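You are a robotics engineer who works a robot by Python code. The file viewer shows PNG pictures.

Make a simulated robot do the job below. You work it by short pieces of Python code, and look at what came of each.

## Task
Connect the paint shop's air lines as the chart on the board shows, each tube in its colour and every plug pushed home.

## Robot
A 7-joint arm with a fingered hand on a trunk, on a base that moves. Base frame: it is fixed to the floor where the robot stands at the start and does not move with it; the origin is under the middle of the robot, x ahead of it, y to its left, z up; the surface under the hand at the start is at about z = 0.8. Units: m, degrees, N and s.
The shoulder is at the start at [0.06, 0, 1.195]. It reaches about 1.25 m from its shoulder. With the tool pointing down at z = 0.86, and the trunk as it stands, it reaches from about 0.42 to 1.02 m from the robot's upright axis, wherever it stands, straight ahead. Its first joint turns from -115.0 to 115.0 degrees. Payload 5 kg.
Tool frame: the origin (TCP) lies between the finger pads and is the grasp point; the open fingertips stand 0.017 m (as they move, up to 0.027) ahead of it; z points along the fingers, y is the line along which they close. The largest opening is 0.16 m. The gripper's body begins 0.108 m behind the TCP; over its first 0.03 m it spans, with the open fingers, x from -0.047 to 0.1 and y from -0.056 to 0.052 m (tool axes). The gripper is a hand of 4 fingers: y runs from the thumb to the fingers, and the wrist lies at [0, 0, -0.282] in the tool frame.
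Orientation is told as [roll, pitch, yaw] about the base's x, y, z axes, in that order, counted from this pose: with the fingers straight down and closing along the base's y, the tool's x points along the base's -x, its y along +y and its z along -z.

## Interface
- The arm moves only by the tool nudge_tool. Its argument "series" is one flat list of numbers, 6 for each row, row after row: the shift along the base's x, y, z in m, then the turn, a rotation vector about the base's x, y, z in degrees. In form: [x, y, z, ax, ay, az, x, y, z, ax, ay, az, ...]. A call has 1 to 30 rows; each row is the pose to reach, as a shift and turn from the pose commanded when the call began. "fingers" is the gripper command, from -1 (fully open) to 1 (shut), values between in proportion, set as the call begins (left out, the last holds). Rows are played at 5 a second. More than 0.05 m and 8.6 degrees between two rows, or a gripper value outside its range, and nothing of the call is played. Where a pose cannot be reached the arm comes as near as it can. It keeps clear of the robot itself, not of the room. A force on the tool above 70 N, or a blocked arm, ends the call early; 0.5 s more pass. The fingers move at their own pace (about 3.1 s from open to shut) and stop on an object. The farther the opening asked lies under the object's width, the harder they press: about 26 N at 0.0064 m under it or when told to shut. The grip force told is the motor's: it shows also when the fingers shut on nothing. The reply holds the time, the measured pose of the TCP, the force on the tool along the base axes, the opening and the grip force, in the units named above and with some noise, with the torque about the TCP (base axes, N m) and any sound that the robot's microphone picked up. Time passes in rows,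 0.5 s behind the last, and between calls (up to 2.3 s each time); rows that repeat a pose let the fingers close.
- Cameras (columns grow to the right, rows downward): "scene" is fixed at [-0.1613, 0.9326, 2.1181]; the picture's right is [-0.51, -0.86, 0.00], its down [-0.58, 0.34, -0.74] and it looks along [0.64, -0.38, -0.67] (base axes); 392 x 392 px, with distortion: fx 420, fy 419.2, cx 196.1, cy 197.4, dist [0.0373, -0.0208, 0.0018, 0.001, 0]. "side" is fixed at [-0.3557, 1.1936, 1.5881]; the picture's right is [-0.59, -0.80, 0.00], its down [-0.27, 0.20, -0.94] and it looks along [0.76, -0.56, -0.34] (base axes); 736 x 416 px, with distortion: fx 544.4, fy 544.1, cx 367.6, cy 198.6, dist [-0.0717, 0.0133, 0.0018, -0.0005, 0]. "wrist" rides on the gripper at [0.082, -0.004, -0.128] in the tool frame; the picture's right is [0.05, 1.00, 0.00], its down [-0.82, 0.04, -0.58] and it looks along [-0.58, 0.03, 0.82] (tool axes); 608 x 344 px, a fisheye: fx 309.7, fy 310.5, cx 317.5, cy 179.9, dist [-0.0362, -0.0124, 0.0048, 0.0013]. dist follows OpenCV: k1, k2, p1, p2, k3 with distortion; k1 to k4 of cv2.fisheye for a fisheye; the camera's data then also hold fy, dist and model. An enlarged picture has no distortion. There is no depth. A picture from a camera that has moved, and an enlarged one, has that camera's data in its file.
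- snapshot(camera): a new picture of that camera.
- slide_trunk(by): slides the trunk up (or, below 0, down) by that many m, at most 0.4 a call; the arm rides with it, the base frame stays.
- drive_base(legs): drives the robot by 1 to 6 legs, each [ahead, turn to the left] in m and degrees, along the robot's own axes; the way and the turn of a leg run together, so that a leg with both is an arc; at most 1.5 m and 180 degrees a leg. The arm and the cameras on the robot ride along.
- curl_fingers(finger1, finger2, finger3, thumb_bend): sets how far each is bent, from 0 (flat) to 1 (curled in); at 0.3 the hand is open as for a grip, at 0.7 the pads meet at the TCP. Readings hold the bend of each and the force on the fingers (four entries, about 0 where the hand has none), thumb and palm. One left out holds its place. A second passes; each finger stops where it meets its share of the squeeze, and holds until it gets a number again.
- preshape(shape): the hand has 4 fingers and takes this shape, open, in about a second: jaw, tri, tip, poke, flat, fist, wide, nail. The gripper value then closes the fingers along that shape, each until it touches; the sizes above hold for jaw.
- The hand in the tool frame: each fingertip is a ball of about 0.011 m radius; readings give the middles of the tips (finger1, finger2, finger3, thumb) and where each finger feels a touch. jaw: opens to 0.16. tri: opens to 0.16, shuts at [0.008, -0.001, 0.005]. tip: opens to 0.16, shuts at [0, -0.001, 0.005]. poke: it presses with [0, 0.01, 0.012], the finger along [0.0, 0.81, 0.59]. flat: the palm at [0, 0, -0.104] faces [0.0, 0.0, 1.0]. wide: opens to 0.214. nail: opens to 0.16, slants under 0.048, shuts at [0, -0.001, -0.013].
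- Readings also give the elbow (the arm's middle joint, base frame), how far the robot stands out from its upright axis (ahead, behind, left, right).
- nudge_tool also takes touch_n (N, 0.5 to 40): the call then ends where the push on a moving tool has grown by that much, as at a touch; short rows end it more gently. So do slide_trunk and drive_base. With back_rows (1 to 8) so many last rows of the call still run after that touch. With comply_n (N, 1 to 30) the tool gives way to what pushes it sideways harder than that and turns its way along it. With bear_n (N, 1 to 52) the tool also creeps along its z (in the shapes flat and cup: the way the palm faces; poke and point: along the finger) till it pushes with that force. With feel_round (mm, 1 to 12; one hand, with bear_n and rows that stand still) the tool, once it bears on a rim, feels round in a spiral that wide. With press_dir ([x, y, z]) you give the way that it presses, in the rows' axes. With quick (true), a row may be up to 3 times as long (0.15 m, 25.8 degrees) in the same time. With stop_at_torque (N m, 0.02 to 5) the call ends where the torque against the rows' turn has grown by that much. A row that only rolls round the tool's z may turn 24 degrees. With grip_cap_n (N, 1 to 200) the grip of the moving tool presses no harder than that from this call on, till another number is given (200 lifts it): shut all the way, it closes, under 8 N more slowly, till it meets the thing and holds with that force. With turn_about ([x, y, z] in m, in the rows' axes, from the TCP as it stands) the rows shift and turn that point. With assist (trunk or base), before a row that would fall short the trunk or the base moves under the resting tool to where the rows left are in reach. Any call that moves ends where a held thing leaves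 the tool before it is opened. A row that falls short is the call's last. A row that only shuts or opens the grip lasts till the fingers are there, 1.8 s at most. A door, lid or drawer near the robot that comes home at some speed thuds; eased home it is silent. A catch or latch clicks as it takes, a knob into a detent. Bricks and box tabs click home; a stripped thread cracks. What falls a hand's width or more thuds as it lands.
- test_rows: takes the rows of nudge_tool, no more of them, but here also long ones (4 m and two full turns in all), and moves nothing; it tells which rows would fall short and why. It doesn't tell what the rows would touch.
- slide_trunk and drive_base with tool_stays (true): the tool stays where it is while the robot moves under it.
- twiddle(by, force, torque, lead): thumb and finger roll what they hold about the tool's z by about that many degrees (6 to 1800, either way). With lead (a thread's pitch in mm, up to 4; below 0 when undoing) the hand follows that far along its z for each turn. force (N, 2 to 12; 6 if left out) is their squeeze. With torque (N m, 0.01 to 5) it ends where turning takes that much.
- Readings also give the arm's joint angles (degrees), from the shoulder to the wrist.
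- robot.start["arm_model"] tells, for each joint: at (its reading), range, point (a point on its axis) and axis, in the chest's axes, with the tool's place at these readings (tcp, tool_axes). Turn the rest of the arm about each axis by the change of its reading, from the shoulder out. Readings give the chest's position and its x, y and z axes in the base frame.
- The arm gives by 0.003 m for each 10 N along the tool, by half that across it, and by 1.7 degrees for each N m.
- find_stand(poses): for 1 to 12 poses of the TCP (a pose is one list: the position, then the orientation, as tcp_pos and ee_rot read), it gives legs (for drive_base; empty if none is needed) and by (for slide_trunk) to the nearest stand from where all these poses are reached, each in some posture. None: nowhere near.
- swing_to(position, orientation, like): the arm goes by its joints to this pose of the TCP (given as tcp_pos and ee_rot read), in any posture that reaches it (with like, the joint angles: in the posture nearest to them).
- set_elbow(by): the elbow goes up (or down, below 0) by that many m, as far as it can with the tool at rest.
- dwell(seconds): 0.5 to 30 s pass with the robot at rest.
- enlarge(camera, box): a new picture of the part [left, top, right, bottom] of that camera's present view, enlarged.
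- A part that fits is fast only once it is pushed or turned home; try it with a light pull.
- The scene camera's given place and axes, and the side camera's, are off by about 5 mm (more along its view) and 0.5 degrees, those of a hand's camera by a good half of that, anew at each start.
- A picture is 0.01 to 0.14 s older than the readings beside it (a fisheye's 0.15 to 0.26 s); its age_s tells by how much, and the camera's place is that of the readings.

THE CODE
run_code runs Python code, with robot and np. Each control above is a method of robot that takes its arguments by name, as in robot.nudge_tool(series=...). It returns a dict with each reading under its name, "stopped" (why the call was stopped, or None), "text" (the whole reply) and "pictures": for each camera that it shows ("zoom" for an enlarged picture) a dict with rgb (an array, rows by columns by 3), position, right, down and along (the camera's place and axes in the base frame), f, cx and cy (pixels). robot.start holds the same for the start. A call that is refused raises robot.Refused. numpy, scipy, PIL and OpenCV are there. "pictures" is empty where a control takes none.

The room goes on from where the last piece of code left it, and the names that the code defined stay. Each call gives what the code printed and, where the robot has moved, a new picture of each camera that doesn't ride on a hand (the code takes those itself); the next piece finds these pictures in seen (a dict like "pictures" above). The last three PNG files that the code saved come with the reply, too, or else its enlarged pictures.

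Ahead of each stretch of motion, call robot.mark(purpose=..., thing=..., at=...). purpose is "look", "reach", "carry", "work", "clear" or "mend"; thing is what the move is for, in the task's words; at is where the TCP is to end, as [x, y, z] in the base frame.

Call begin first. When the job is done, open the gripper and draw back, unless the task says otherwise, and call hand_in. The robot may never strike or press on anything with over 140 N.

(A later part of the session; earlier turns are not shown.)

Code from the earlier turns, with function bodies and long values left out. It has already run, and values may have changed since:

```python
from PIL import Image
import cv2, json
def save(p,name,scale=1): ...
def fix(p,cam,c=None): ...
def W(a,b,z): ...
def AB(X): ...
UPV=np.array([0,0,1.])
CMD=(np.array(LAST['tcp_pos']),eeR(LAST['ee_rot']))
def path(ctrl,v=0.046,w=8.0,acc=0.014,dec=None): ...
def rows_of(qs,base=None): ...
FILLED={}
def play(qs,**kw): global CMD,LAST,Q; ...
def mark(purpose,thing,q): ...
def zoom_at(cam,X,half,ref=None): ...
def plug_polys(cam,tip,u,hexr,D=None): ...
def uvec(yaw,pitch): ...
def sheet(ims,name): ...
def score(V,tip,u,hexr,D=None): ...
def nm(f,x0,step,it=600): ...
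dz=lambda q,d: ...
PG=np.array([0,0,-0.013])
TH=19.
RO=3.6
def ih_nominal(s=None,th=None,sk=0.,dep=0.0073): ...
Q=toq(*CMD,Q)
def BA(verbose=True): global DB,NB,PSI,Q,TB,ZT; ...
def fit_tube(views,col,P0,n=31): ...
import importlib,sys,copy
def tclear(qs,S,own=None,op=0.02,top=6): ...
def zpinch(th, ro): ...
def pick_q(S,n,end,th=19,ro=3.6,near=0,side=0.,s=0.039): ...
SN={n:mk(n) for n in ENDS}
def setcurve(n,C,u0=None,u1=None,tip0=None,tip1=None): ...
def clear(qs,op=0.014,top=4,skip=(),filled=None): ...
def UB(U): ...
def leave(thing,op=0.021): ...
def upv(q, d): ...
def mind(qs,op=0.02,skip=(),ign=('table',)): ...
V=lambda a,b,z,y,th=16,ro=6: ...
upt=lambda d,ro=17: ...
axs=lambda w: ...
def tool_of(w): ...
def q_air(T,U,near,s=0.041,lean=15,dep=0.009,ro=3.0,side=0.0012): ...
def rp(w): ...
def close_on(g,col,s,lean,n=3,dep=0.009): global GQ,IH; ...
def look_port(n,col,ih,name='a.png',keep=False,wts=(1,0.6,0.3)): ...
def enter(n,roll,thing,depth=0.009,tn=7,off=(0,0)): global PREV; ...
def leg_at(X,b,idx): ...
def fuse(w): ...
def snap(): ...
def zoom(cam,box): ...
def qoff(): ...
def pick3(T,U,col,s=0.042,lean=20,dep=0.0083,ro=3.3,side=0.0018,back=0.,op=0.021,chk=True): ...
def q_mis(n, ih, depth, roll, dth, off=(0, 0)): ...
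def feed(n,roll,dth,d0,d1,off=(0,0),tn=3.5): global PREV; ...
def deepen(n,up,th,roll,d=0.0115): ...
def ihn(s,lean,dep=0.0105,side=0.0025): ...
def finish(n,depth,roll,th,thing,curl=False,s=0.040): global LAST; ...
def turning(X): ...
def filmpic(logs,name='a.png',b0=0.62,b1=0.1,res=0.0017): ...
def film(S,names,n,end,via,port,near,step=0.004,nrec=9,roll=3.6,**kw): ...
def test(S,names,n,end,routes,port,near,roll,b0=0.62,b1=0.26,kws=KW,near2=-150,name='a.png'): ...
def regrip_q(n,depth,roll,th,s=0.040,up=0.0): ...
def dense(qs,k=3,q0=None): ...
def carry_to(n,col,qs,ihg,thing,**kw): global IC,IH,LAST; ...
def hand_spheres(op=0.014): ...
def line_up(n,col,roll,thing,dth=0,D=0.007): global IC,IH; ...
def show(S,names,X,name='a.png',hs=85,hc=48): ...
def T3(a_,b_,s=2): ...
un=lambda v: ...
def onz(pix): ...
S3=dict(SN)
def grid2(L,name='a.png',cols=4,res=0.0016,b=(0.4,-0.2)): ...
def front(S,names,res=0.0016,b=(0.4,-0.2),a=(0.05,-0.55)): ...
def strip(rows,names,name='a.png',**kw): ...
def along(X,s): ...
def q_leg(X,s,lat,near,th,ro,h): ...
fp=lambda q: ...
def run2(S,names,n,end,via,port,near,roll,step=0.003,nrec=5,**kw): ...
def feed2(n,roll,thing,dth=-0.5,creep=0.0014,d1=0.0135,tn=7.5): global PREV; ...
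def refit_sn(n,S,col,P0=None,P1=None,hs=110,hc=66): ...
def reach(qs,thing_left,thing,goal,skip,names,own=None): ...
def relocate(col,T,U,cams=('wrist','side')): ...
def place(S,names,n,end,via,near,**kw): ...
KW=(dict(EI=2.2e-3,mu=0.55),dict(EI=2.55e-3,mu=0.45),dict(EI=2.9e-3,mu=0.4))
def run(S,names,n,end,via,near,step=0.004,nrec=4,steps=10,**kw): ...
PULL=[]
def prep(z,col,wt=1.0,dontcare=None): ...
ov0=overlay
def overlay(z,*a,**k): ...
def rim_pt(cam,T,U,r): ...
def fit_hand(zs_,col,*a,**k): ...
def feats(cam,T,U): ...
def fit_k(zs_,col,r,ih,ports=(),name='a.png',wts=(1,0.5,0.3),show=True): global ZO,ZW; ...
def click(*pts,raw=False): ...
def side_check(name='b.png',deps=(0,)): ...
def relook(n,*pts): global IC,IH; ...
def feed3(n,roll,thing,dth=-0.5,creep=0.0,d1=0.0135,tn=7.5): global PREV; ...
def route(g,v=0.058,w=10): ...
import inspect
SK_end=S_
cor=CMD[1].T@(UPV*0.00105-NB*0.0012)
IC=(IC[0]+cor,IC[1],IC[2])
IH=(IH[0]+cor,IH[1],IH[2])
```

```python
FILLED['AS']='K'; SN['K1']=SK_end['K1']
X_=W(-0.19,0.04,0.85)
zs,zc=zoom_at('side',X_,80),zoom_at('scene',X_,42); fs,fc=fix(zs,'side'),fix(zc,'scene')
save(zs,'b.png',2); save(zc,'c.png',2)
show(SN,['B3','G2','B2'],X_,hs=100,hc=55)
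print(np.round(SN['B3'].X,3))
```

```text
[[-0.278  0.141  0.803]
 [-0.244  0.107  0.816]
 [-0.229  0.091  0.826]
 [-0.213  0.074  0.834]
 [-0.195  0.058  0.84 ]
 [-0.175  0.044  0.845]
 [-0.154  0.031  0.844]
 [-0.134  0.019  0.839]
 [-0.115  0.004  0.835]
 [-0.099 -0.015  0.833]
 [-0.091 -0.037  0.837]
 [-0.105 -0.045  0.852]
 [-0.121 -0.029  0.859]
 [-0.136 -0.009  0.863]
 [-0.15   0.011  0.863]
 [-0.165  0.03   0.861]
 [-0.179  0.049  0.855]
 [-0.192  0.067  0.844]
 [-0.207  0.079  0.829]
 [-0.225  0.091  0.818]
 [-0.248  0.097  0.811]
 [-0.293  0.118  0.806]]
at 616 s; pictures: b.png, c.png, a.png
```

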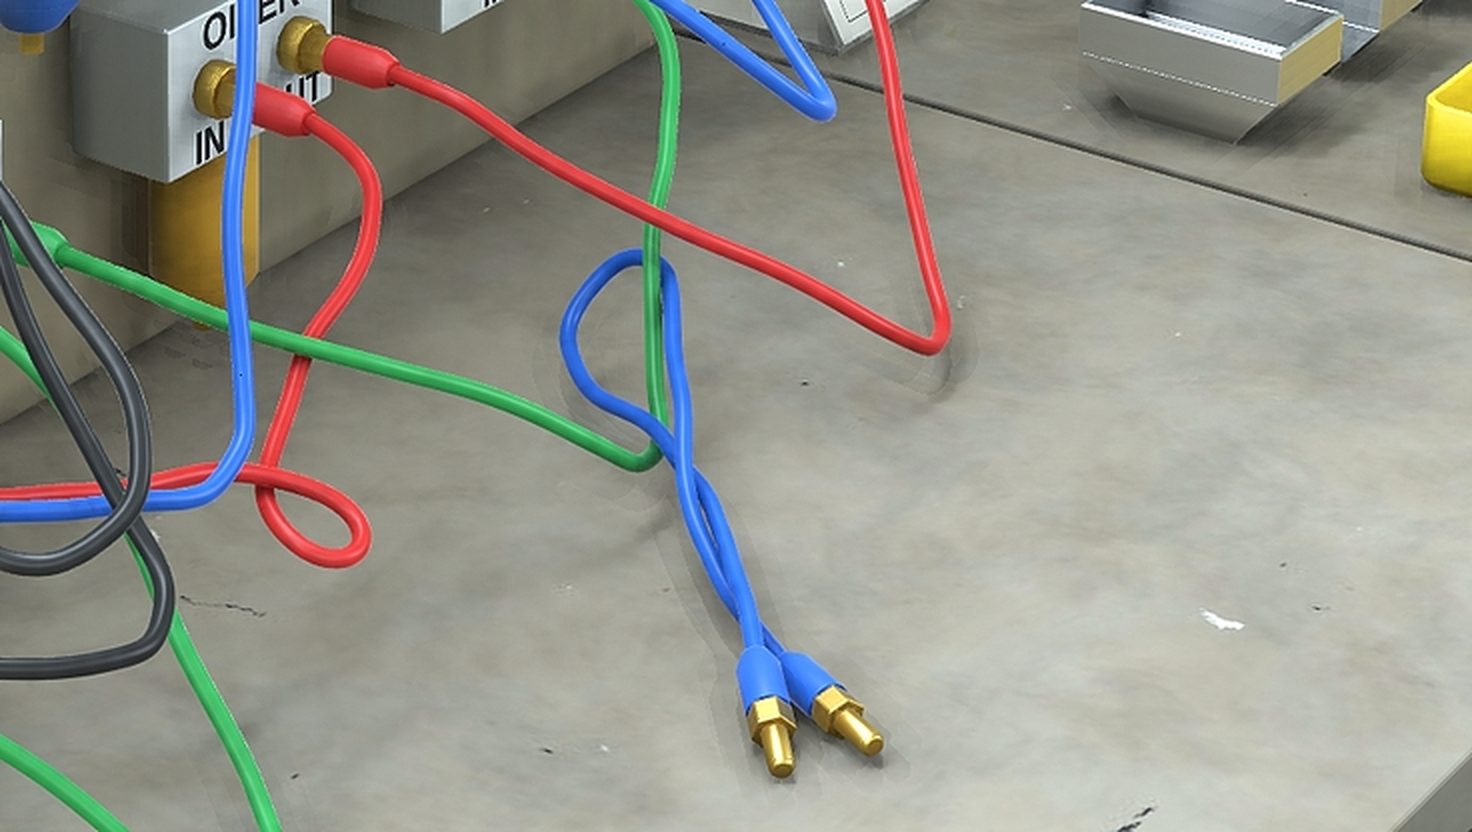

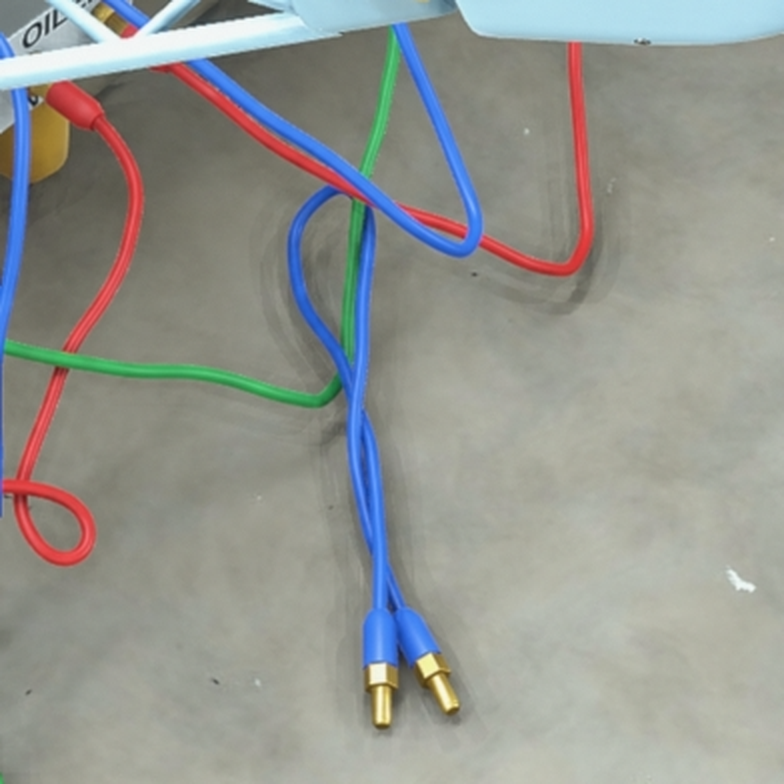

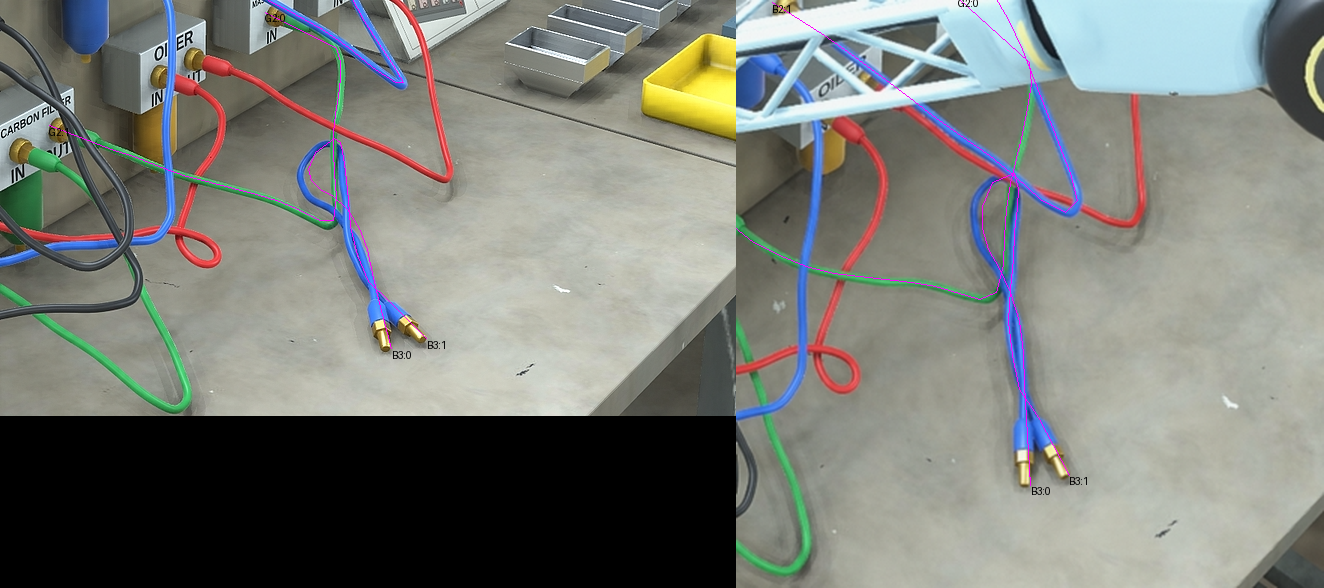

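```python
X_=W(-0.265,0.118,0.812)
zs,zc=zoom_at('side',X_,36),zoom_at('scene',X_,20); fs,fc=fix(zs,'side'),fix(zc,'scene')
save(zs,'b.png',2); save(zc,'c.png',2); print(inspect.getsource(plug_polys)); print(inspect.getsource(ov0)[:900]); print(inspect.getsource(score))
```

```text
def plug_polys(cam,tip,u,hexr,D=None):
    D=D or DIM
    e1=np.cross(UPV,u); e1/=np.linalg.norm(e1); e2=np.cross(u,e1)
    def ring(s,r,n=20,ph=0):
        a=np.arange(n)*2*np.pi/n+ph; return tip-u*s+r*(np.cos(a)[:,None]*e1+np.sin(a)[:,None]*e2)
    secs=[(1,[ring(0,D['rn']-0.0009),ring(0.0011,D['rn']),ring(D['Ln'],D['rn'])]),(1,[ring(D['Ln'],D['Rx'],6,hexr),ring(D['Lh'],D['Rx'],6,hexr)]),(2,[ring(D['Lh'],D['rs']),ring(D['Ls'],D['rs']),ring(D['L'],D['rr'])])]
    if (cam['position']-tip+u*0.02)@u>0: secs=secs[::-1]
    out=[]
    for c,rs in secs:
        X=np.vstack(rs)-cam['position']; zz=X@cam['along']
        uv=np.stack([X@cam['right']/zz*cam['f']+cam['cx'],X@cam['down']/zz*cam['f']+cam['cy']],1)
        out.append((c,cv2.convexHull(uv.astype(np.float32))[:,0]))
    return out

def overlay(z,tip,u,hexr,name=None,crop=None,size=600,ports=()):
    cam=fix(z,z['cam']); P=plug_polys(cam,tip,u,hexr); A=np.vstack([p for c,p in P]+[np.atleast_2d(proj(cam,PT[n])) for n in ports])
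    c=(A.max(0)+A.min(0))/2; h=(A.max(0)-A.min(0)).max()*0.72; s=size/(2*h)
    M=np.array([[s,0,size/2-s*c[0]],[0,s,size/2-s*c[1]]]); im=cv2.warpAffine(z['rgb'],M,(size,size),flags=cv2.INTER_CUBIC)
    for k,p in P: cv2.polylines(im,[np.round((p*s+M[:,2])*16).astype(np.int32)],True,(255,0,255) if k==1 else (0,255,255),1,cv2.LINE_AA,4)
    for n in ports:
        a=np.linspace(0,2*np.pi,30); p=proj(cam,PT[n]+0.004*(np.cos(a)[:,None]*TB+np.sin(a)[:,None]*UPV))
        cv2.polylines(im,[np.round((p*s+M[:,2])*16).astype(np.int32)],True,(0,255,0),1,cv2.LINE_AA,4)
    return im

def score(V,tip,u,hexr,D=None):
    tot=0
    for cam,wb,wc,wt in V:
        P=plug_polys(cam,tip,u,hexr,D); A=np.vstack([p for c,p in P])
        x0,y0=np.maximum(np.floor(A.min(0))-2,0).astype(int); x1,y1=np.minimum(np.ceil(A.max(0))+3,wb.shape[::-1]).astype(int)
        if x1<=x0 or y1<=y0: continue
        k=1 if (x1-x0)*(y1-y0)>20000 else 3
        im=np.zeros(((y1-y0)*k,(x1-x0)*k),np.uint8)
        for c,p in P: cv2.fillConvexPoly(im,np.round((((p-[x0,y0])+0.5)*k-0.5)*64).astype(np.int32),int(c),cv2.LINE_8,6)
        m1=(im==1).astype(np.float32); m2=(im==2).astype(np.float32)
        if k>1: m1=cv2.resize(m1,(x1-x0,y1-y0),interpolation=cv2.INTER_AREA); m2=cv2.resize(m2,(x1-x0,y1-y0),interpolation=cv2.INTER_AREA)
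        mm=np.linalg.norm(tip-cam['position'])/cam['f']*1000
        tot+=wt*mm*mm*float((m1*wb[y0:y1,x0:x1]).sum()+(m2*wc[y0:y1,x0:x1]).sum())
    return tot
at 616 s; pictures: b.png, c.png
```

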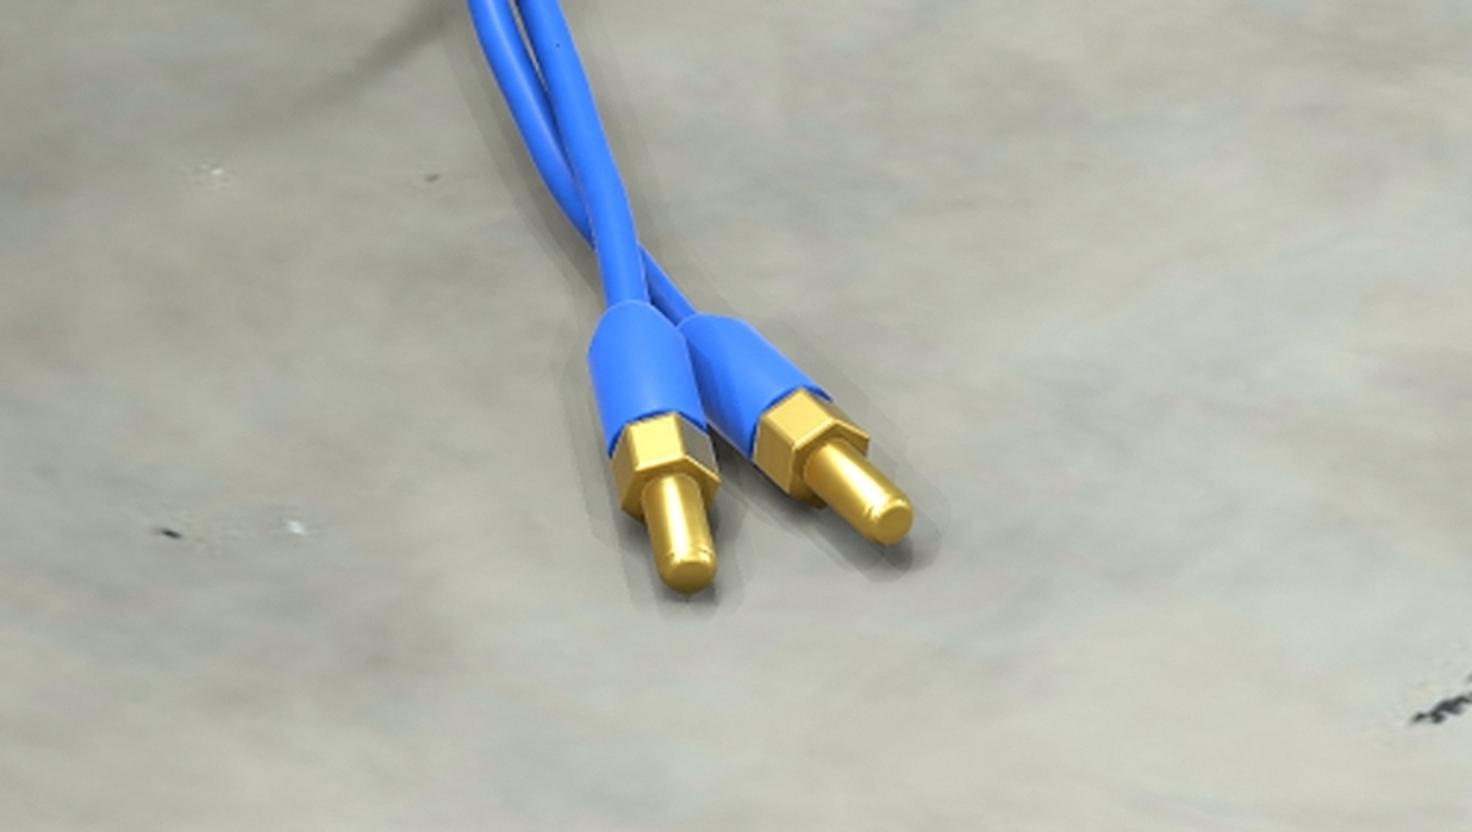

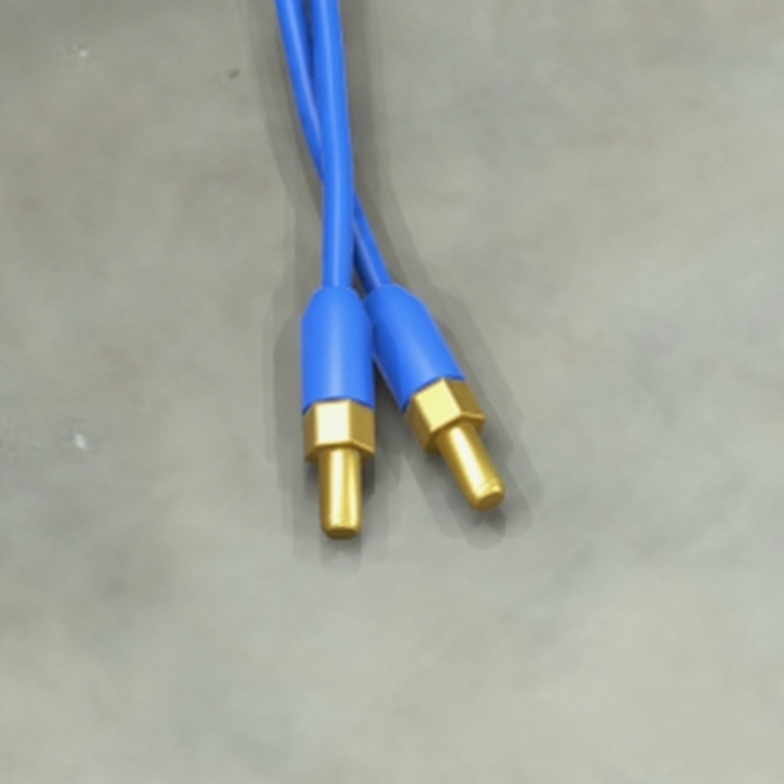

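```python
def score2(V,PL):
    tot=0
    for cam,wb,wc,wt in V:
        im=np.zeros((wb.shape[0]*2,wb.shape[1]*2),np.uint8)
        for T_,U_,H_ in sorted(PL,key=lambda p:-np.linalg.norm(p[0]-p[1]*0.035-cam['position'])):
            for c,p in plug_polys(cam,T_,U_,H_): cv2.fillConvexPoly(im,np.round(((p+0.5)*2-0.5)*64).astype(np.int32),int(c),cv2.LINE_8,6)
        m1=cv2.resize((im==1).astype(np.float32),wb.shape[::-1],interpolation=cv2.INTER_AREA); m2=cv2.resize((im==2).astype(np.float32),wb.shape[::-1],interpolation=cv2.INTER_AREA)
        mm=np.linalg.norm(PL[0][0]-cam['position'])/cam['f']*1000
        tot+=wt*mm*mm*float((m1*wb).sum()+(m2*wc).sum())
    return tot
def fit2(zs_,PL,col='B',it=2):
    V_=[prep(z,col,1.0 if z['cam']!='scene' else 0.7) for z in zs_]; PL=list(PL)
    for k in range(it):
        for i in range(len(PL)):
            T_,U_,H_=PL[i]; c=T_-U_*0.025; y=np.degrees(np.arctan2(U_@TB,U_@NB)); p=np.degrees(np.arcsin(U_[2]))
            def un_(x):
                u=uvec(y+x[3],p+x[4]); return c+(NB*x[0]+TB*x[1]+UPV*x[2])/1e3+u*0.025,u,H_+np.radians(x[5])
            b=nm(lambda x:-score2(V_,PL[:i]+[un_(x)]+PL[i+1:])+0.3*np.sum(np.array(x[:3])**2),np.zeros(6),[1,1,1,2,2,15],it=250); PL[i]=un_(b.x)
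    for T_,U_,H_ in PL: print(np.round(AB(T_),4),'yaw %.1f pitch %.1f'%(np.degrees(np.arctan2(U_@TB,U_@NB)),np.degrees(np.arcsin(U_[2]))),'rear',np.round(AB(T_-U_*0.05),4))
    sheet([overlay(z,*p,size=300) for p in PL for z in zs_],'a.png'); return PL
h2=lambda p:(p[0]/2,p[1]/2)
xt=T3(h2((688,572)),(343,530)); xr=T3(h2((632,322)),(338,300)); yt=T3(h2((893,522)),(489,498)); yr=T3(h2((708,335)),(386,298))
PL=fit2([zs,zc],[(xt,un(xt-xr),0.),(yt,un(yt-yr),0.5)])
```

```text
[-0.275   0.1447  0.8042] 0.0003
[-0.2443  0.1102  0.815 ] 0.0004
[-0.2918  0.1208  0.8064] 0.0
[-0.2494  0.0998  0.81  ] 0.0004
[-0.2749  0.1445  0.8019] yaw 132.3 pitch -16.0 rear [-0.2426  0.1089  0.8157]
[-0.2921  0.1209  0.8058] yaw 154.7 pitch -3.4 rear [-0.247   0.0996  0.8087]
at 616 s; pictures: a.png
```

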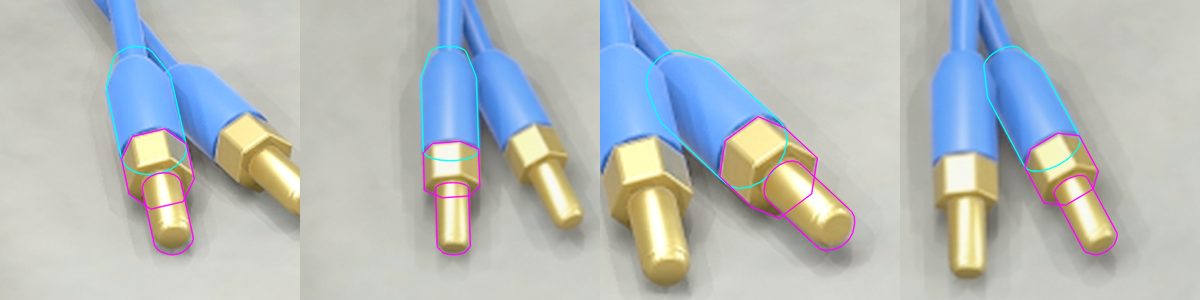

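```python
for k in ('R1','G2','B2'): print(k,np.round(SN[k].X[1:-1:2],3).tolist())
for nme in ('S3','S4','S5','S6','S7'):
    t=globals()[nme]['B3']; print(nme,list(t.pin),np.round(t.X[0],3),np.round(t.X[-1],3),np.round(t.X[10],3),t is SN['B3'],[k for k in ('G2','R1','B2') if len(globals()[nme][k].pin)==2])
print(TH,RO)
```

```text
R1 [[-0.037, -0.222, 0.914], [-0.08, -0.209, 0.903], [-0.112, -0.183, 0.88], [-0.137, -0.157, 0.851], [-0.164, -0.133, 0.821], [-0.184, -0.094, 0.819], [-0.167, -0.06, 0.844], [-0.137, -0.032, 0.867], [-0.103, -0.007, 0.888], [-0.064, 0.006, 0.909]]
G2 [[-0.067, -0.104, 0.904], [-0.092, -0.072, 0.893], [-0.111, -0.037, 0.879], [-0.13, -0.003, 0.863], [-0.152, 0.024, 0.839], [-0.158, 0.058, 0.835], [-0.14, 0.088, 0.858], [-0.118, 0.12, 0.876], [-0.097, 0.153, 0.893], [-0.068, 0.178, 0.91]]
B2 [[-0.038, -0.034, 1.049], [-0.083, -0.026, 1.039], [-0.122, -0.016, 1.015], [-0.157, -0.002, 0.986], [-0.195, 0.014, 0.963], [-0.218, 0.049, 0.968], [-0.187, 0.069, 0.996], [-0.147, 0.081, 1.016], [-0.103, 0.09, 1.033], [-0.058, 0.097, 1.045]]
S3 [] [-0.263  0.137  0.806] [-0.279  0.113  0.806] [-0.075 -0.044  0.804] False ['G2', 'R1', 'B2']
S4 [] [-0.225  0.16   0.806] [-0.247  0.142  0.805] [-0.075 -0.053  0.806] False ['G2', 'R1']
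S5 [] [-0.263  0.137  0.806] [-0.279  0.113  0.806] [-0.075 -0.044  0.804] False ['G2', 'R1']
S6 [] [-0.333  0.099  0.806] [-0.26   0.177  0.806] [-0.106 -0.024  0.823] False ['G2', 'R1', 'B2']
S7 [] [-0.278  0.141  0.803] [-0.293  0.118  0.806] [-0.091 -0.037  0.837] True ['G2', 'R1', 'B2']
19.0 3.6
at 616 s; pictures: none, as the robot has not moved
```

```python
(Tx,Ux,Hx),(Ty,Uy,Hy)=PL
X_=W(-0.17,0.03,0.84); zs,zc=zoom_at('side',X_,80),zoom_at('scene',X_,42); fs,fc=fix(zs,'side'),fix(zc,'scene')
P=[W(*x) for x in SN['B3'].X[1:-1]]; P[0]=Tx-Ux*0.05; P[-1]=Ty-Uy*0.05
for i,d in ((6,0.003),(7,0.008),(8,0.009),(9,0.006)): P[i]=P[i]+TB*d*0.8+NB*d*0.4
C=fit_tube([zs,zc],'B',P,n=41)
B3old=copy.deepcopy(SN['B3']); SN['B3']=copy.deepcopy(B3old)
setcurve('B3',C,UB(Ux),UB(Uy),AB(Tx),AB(Ty)); print(np.round(SN['B3'].X,3).tolist())
show(SN,['B3','G2'],X_,hs=80,hc=42)
```

```text
B length 0.472 z mm [16, 19, 21, 24, 26, 27, 28, 29, 30, 30, 29, 27, 25, 22, 20, 20, 23, 26, 32, 38, 42, 43, 41, 38, 36, 35, 36, 39, 42, 45, 47, 47, 46, 43, 39, 33, 27, 21, 16, 12, 9]
[[-0.275, 0.144, 0.802], [-0.243, 0.109, 0.816], [-0.226, 0.091, 0.822], [-0.208, 0.075, 0.827], [-0.19, 0.058, 0.829], [-0.172, 0.041, 0.83], [-0.152, 0.026, 0.828], [-0.131, 0.014, 0.823], [-0.109, 0.002, 0.82], [-0.091, -0.014, 0.826], [-0.088, -0.035, 0.836], [-0.102, -0.052, 0.843], [-0.118, -0.034, 0.837], [-0.132, -0.014, 0.835], [-0.146, 0.006, 0.84], [-0.16, 0.025, 0.846], [-0.174, 0.046, 0.846], [-0.189, 0.064, 0.837], [-0.206, 0.077, 0.826], [-0.226, 0.089, 0.815], [-0.247, 0.1, 0.809], [-0.292, 0.121, 0.806]]
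at 616 s; pictures: a.png
```

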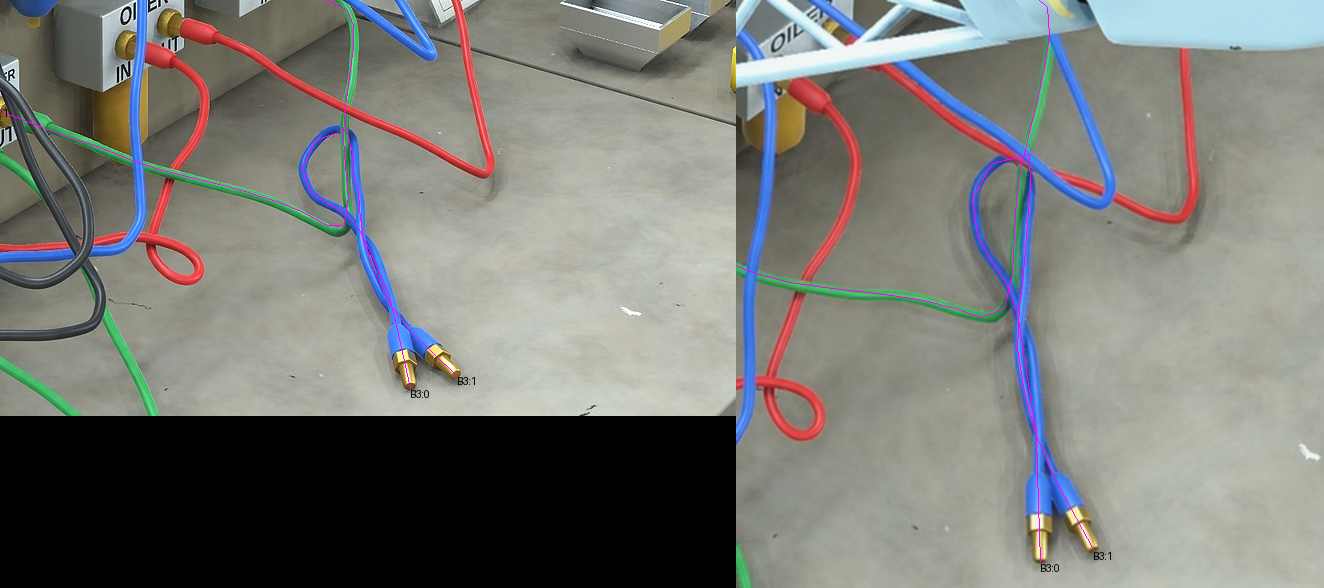

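```python
SN['B3']=B3old
nb=['B3','G2','R1']
import time; t0=time.time()
def step1(S,via,kw,lift=0.02):
    S_,F=place(S,nb,'B3',0,via,-228,**kw); return S_,F
rows=[]; RES=[]
via1=[(-0.262,0.116,0.85,-226),(-0.285,0.085,0.85,-212),(-0.29,0.07,0.83,-205),(-0.29,0.07,0.8135,-205)]
for S0_,kw in ((SN,KW[1]),(SN,KW[2]),({**SN,'B3':S3['B3'],'G2':S3['G2'],'R1':S3['R1']},KW[0])):
    S_,F=step1(S0_,via1,kw); RES.append(S_); rows.append([S0_]+F); X=S_['B3'].X
    print(PULL,'x',np.round(X[0],3),'y',np.round(X[-1],3),np.round(X[-2],3),'yaw %.0f'%pick_q(S_,'B3',1,near=-220)[3])
Image.fromarray(np.vstack([np.hstack([front(S,nb,res=0.0012,b=(0.22,-0.1),a=(0.0,-0.4))[:320] for S in F]) for F in rows])).save('a.png'); print(time.time()-t0)
```

```text
[array([3.4, 0.4, 0.4, 0.4, 0.5, 0.5, 0.5, 0.5, 0.5, 0.5, 0.6, 0.9, 1.6, 1.6])] x [-0.299  0.092  0.805] y [-0.276  0.134  0.805] [-0.242  0.097  0.811] yaw -227
[array([3.7, 0.4, 0.3, 0.4, 0.4, 0.4, 0.4, 0.5, 0.5, 0.5, 0.6, 0.9, 1.6, 1.6])] x [-0.3    0.093  0.805] y [-0.27   0.137  0.805] [-0.238  0.1    0.812] yaw -229
[array([0.3, 0.4, 0.4, 0.4, 0.5, 0.5, 0.5, 0.5, 0.5, 0.4, 0.4, 0.4, 0.5, 0.5])] x [-0.316  0.082  0.805] y [-0.262  0.155  0.805] [-0.234  0.114  0.809] yaw -236
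8.257021427154541
at 616 s; pictures: a.png
```

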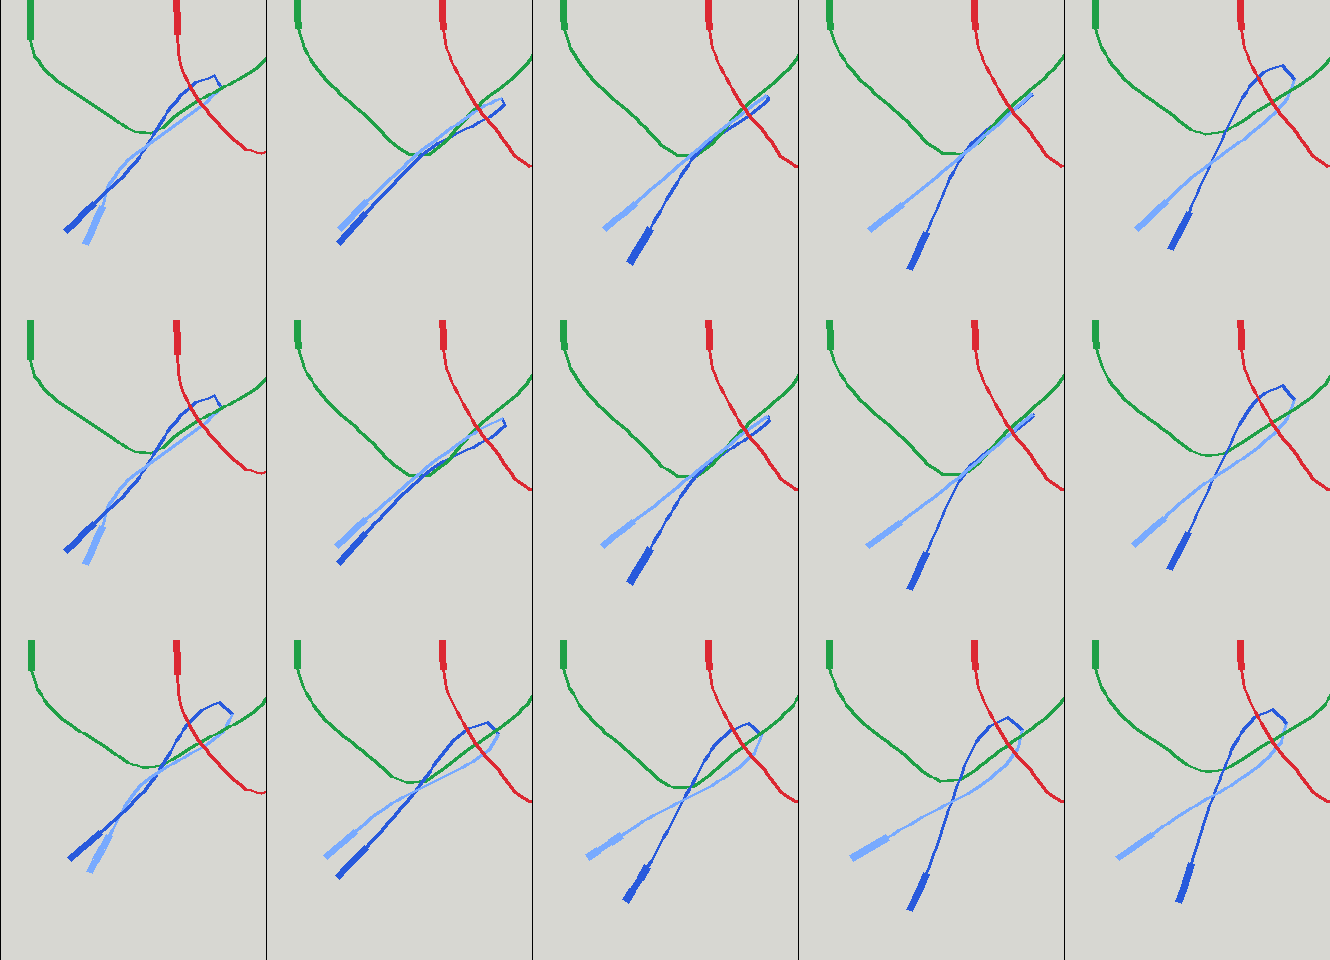

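```python
via2=[(-.33,.10,.87,-210),(-.37,-.05,.87,-165),(-.32,-.22,.87,-115),(-.29,-.38,.90,-100),(-.29,-.52,.93,-95)]
rows=[]; RES2=[]
for S_,kw in zip(RES,(KW[1],KW[2],KW[0])):
    S2_,F,nq=run(S_,nb,'B3',1,via2,-230,step=0.003,nrec=8,steps=10,**kw); RES2.append(S2_); rows.append(F); print(nq,PULL,np.round(S2_['B3'].X[0],3))
Image.fromarray(np.vstack([np.hstack([front(S,nb,res=0.002,b=(0.2,-0.6),a=(0.02,-0.45))[:240] for S in F[i:i+4]]) for F in rows for i in (0,4)])).save('a.png')
```

```text
24 [array([0.4, 0.5, 0.5, 0.4, 0.4, 0.5, 0.6, 0.8, 1.2, 1.8, 0.5, 0.5, 0.5, 0.6])] [-0.422 -0.185  0.805]
24 [array([0.4, 0.5, 0.4, 0.4, 0.4, 0.4, 0.5, 0.8, 1.4, 2.3, 2.9, 0.5, 0.5, 0.6])] [-0.462 -0.27   0.8  ]
25 [array([0.4, 0.5, 0.5, 0.5, 0.5, 0.5, 0.5, 0.7, 1. , 1.7, 0.5, 0.5, 0.5, 0.6])] [-0.364 -0.125  0.805]
at 616 s; pictures: a.png
```

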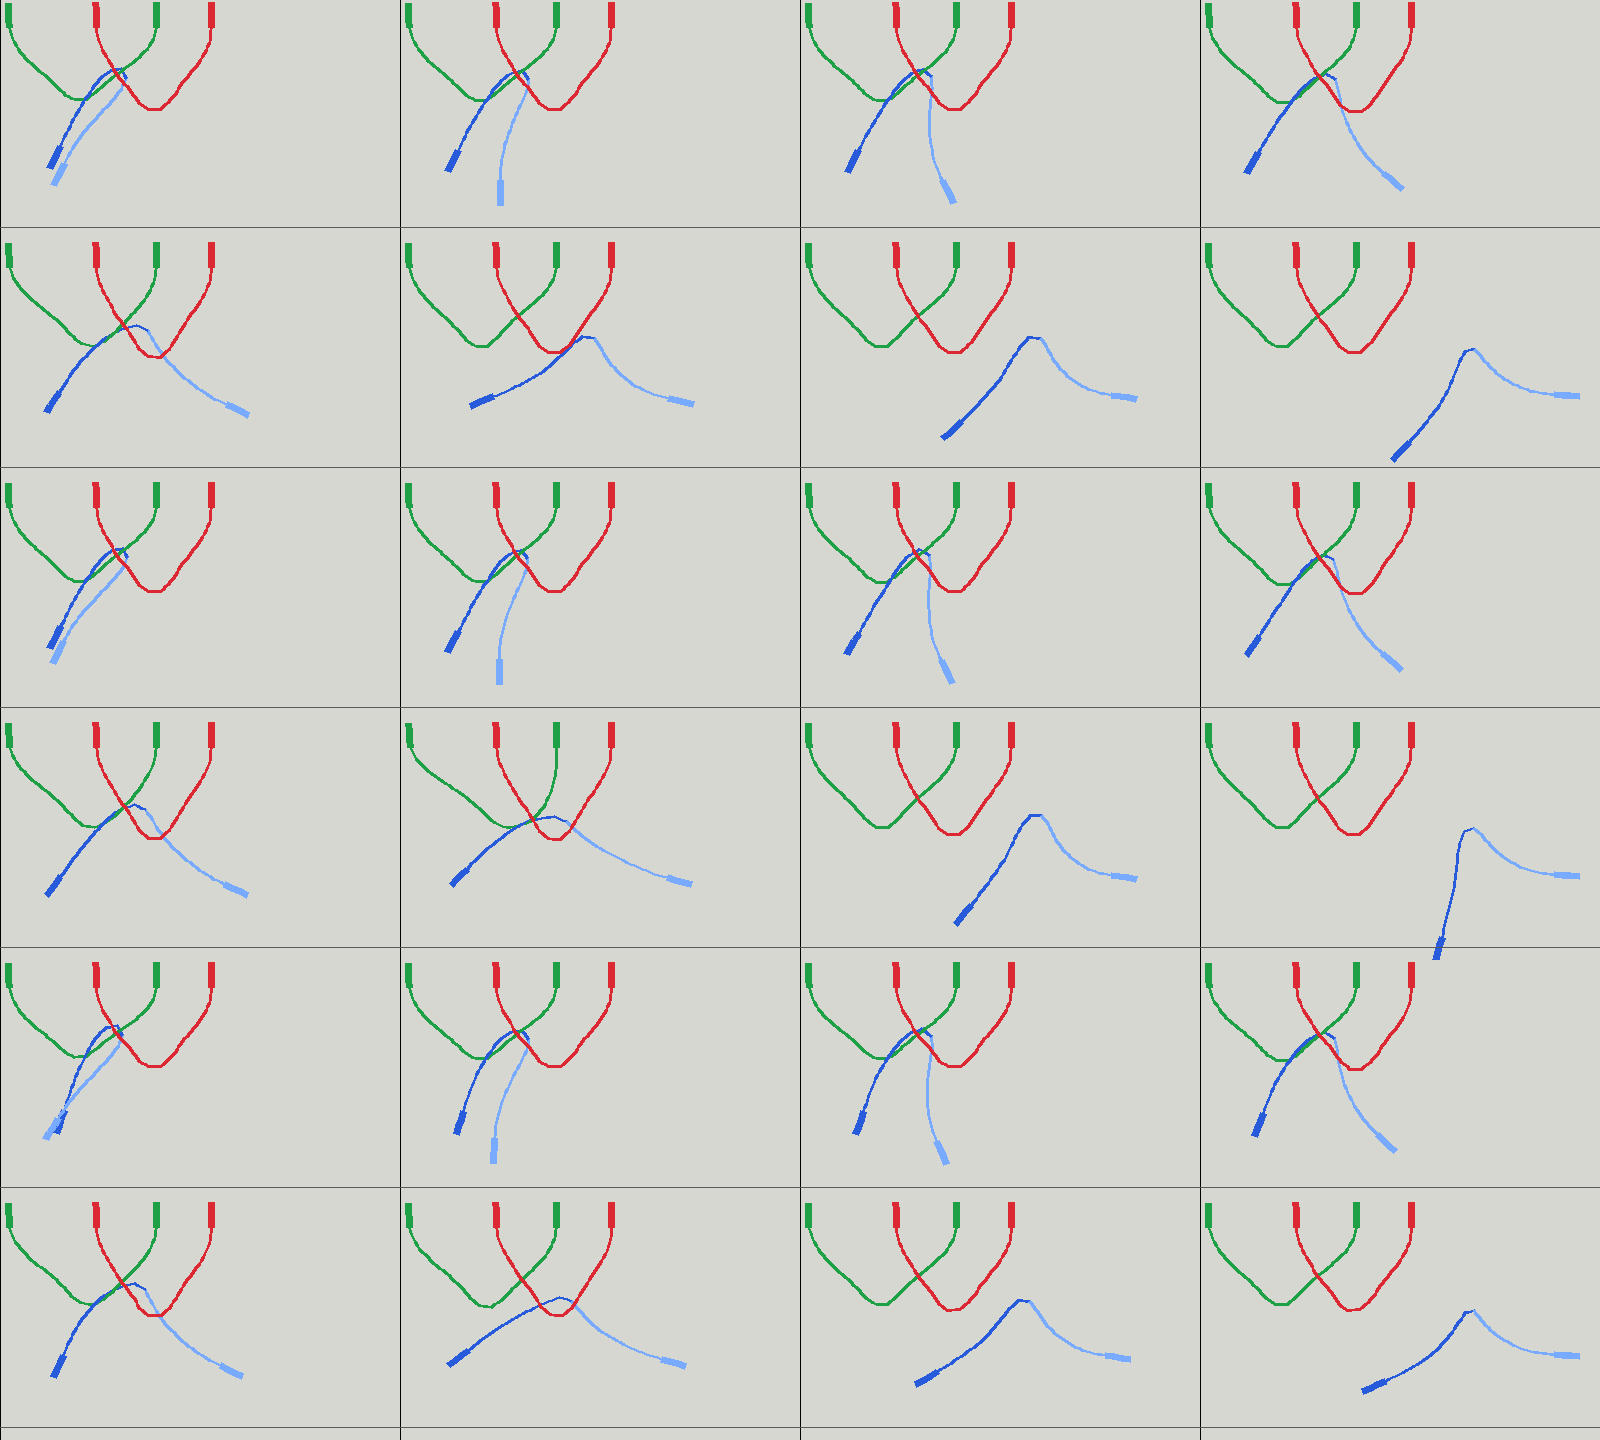

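```python
allS={k:SN[k] for k in ['B2','G2','R1','R2','B1','G1','K1','K2']}
Tx2=Tx+UPV*0.001; Ux2=uvec(132.3,-14.5)
for lean in (4,9,14,19):
  for ro in (8,11,14):
    g=q_air(Tx2,Ux2,-228,s=0.038,lean=lean,dep=0.0092,ro=ro,side=0.0018)
    print(lean,ro,np.round(g,4),'zp %.4f'%zpinch(g[4],ro),clear(g,0.021,2),'|',tclear(g,allS,None,0.021,3),'|',tclear(dz(g,0.028),allS,None,0.021,3))
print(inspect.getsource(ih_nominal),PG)
```

```text
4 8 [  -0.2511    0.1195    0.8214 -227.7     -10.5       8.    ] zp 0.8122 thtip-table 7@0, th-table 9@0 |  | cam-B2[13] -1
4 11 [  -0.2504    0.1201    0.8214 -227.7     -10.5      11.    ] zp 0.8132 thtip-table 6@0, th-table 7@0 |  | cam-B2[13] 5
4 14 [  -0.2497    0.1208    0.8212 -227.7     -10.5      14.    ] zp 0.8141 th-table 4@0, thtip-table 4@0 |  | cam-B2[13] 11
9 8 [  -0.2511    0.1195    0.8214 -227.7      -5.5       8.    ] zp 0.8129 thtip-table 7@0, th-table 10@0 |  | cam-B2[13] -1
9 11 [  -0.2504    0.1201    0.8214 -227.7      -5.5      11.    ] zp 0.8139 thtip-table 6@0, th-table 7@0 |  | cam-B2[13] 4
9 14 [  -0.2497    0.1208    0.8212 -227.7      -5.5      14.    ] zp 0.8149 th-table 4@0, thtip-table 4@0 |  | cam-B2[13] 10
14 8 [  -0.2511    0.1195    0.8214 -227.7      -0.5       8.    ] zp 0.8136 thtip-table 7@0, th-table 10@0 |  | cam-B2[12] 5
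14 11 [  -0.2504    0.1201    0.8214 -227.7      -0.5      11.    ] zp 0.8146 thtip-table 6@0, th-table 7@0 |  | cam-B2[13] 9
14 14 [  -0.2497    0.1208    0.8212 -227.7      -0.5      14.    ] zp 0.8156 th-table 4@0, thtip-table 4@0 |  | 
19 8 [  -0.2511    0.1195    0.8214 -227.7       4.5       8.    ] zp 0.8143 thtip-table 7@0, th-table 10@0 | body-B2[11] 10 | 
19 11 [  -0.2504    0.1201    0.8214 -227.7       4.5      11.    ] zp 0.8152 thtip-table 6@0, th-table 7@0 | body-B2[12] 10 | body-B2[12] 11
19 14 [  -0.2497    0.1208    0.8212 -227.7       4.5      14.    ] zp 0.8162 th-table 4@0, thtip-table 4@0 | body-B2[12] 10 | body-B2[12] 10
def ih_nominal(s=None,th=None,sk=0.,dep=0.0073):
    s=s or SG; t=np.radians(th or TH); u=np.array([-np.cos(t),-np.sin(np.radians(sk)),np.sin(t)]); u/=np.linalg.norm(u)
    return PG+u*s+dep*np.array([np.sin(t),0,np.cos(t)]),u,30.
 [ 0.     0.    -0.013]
at 616 s; pictures: none, as the robot has not moved
```

```python
def reach(qs,thing_left,thing,goal,skip,names,own=None,op=0.021,**kw):
    print(len(qs),clear(dense(qs),op,4,skip),'|',tclear(dense(qs)[8:],{k:SN[k] for k in names},own,op,5)); t=robot.test_rows(series=rows_of(qs[:30]))['text']; print(t[:60] if t.startswith('every') else t[:400])
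    if mind(dense(qs),op,skip)>0.003 and t.startswith('every'):
        if thing_left: leave(thing_left,0.021)
        mark('reach',thing,goal); r=play(qs,**kw); return not r['stopped']
    print('NOT MOVED'); return False
gx=q_air(Tx2,Ux2,-228,s=0.039,lean=14,dep=0.0095,ro=14,side=0.0018); hov=upv(gx,0.026)
qs=path([Q,upv(Q,0.025),Q+[-0.08,-0.01,0.08,-8,-3,0],V(-0.28,0.36,1.15,-85,12,3),V(-0.37,0.22,1.03,-185,4,7),V(-0.305,0.165,0.90,-226,0,13),hov],v=0.055,w=10,acc=0.013,dec=0.008)
print(len(qs),clear(dense(qs),0.021,5,('AS',)))
for q in qs: print(np.round(q,3),tclear(q,allS,None,0.021,3))
print(robot.test_rows(series=rows_of(qs[:30]))['text'][:400])
print(robot.test_rows(series=rows_of(qs[1::2]+[gx,V(-0.24,0.13,0.815,-245,18,3)]))['text'][:400])
```

```text
30 thtip-blkAS 23@0, f2tip-blkAS 24@0, th-blkAS 26@0, f2-blkAS 28@0
[-0.028  0.457  1.057 -0.116 19.96   3.   ] thtip-K1[1] 3, f2tip-K1[1] 7
[-0.04   0.455  1.073 -1.33  19.617  3.   ] 
[-0.064  0.451  1.093 -5.416 18.754  3.   ] 
[ -0.098   0.442   1.112 -13.406  17.549   3.   ] 
[ -0.129   0.431   1.124 -23.095  16.487   3.   ] 
[ -0.156   0.419   1.131 -32.856  15.626   3.013] 
[ -0.179   0.408   1.135 -42.62   14.856   3.049] 
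[ -0.201   0.396   1.136 -52.385  14.129   3.114] 
[ -0.22    0.385   1.136 -62.151  13.423   3.212] 
[ -0.238   0.373   1.134 -71.919  12.724   3.346] 
[ -0.255   0.36    1.13  -81.688  12.021   3.516] 
[ -0.27    0.348   1.125 -91.458  11.307   3.728] 
[  -0.283    0.335    1.119 -101.23    10.577    3.981] 
[  -0.295    0.322    1.11  -111.004    9.834    4.278] 
[  -0.306    0.309    1.101 -120.781    9.077    4.619] 
[  -0.316    0.296    1.09  -130.561    8.307    5.008] 
[  -0.324    0.282    1.078 -140.344    7.524    5.45 ] 
[  -0.33     0.269    1.065 -150.132    6.729    5.951] 
[  -0.335    0.255    1.05  -159.923    5.919    6.518] 
[  -0.338    0.242    1.034 -169.719    5.094    7.165] 
[  -0.339    0.228    1.016 -179.518    4.252    7.909] 
[  -0.336    0.215    0.995 -189.321    3.39     8.77 ] 
[  -0.331    0.201    0.972 -199.128    2.503    9.757] 
[  -0.32     0.186    0.946 -208.498    1.626   10.833] 
[  -0.306    0.17     0.918 -216.508    0.839   11.889] 
[  -0.287    0.155    0.892 -222.485    0.207   12.814] 
[  -0.27     0.142    0.872 -225.621   -0.166   13.406] cam-B2[13] 11
[  -0.257    0.133    0.859 -227.034   -0.367   13.751] cam-B2[13] 10
[  -0.248    0.127    0.851 -227.557   -0.464   13.93 ] 
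[  -0.244    0.125    0.847 -227.7     -0.5     14.   ] 
every row is in reach
fingertips at the last pose, as now bent (base frame): [[0.579, 0.206, 0.853], [0.597, 0.294, 0.85], [0.528, 0.238, 0.853], [0.613, 0.32, 0.845]]
every row is in reach
fingertips at the last pose, as now bent (base frame): [[0.549, 0.23, 0.794], [0.597, 0.302, 0.816], [0.513, 0.274, 0.813], [0.621, 0.322, 0.816]]
at 616 s; pictures: scene, side
```

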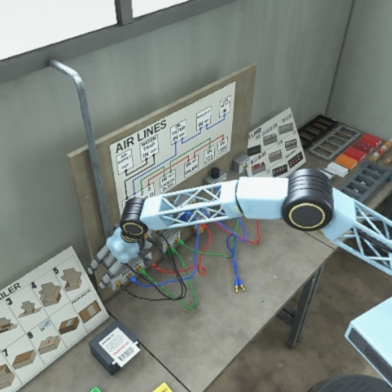

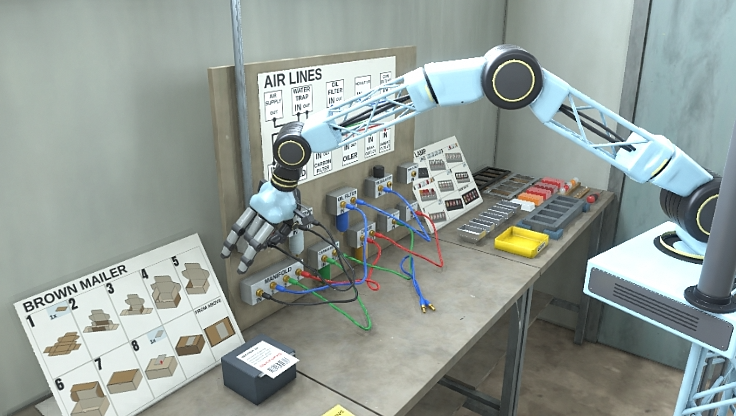

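```python
ok=reach(qs,'plug in the air supply outlet','upper plug of the last blue tube',gx,('AS',),list(allS),quick=True)
if ok:
    play([hov]) if False else None
    w=snap(); zw=zoom_at('wrist',Tx-Ux*0.03,75,w); zs=zoom_at('side',Tx-Ux*0.025,36)
    sheet([overlay(zw,Tx,Ux,Hx,size=600),overlay(zw,Ty,Uy,Hy,size=600)],'b.png'); print(qoff())
```

```text
30 thtip-blkAS 23@0, f2tip-blkAS 24@0, th-blkAS 26@0, f2-blkAS 28@0 | cam-B2[13] 9
every row is in reach
fingertips at the last pose, as now be
t 618.8 stop: None | q [-0.0217  0.4574  1.0506] [-0.  20.   3.1] | F(a,b,z) [-0.3 -1.  -0.5] | op 0.0227 grip 0.1 | J [-49.3, 54.5, -2.3, 59.8, -8.5, 47.4, -52.4]
    mean force: [0.75, 0.15, -0.08]
    joints allow a turn about the tool's z of: [250.0, -140.0]
[0.0, 0.0, 0.1, 0.0, 0.0, 0.0]
t 625.3 stop: None | q [-0.2435  0.124   0.845 ] [-227.7   -0.3   14.1] | F(a,b,z) [-0.4 -0.5  0.4] | op 0.0225 grip 0.1 | J [-63.2, 61.0, -44.1, 99.7, 41.4, 51.5, 122.2]
    joints allow a turn about the tool's z of: [60.0, -360.0]
[-0.0004 -0.0001  0.      0.      0.      0.    ]
at 625 s; pictures: scene, side, b.png
```

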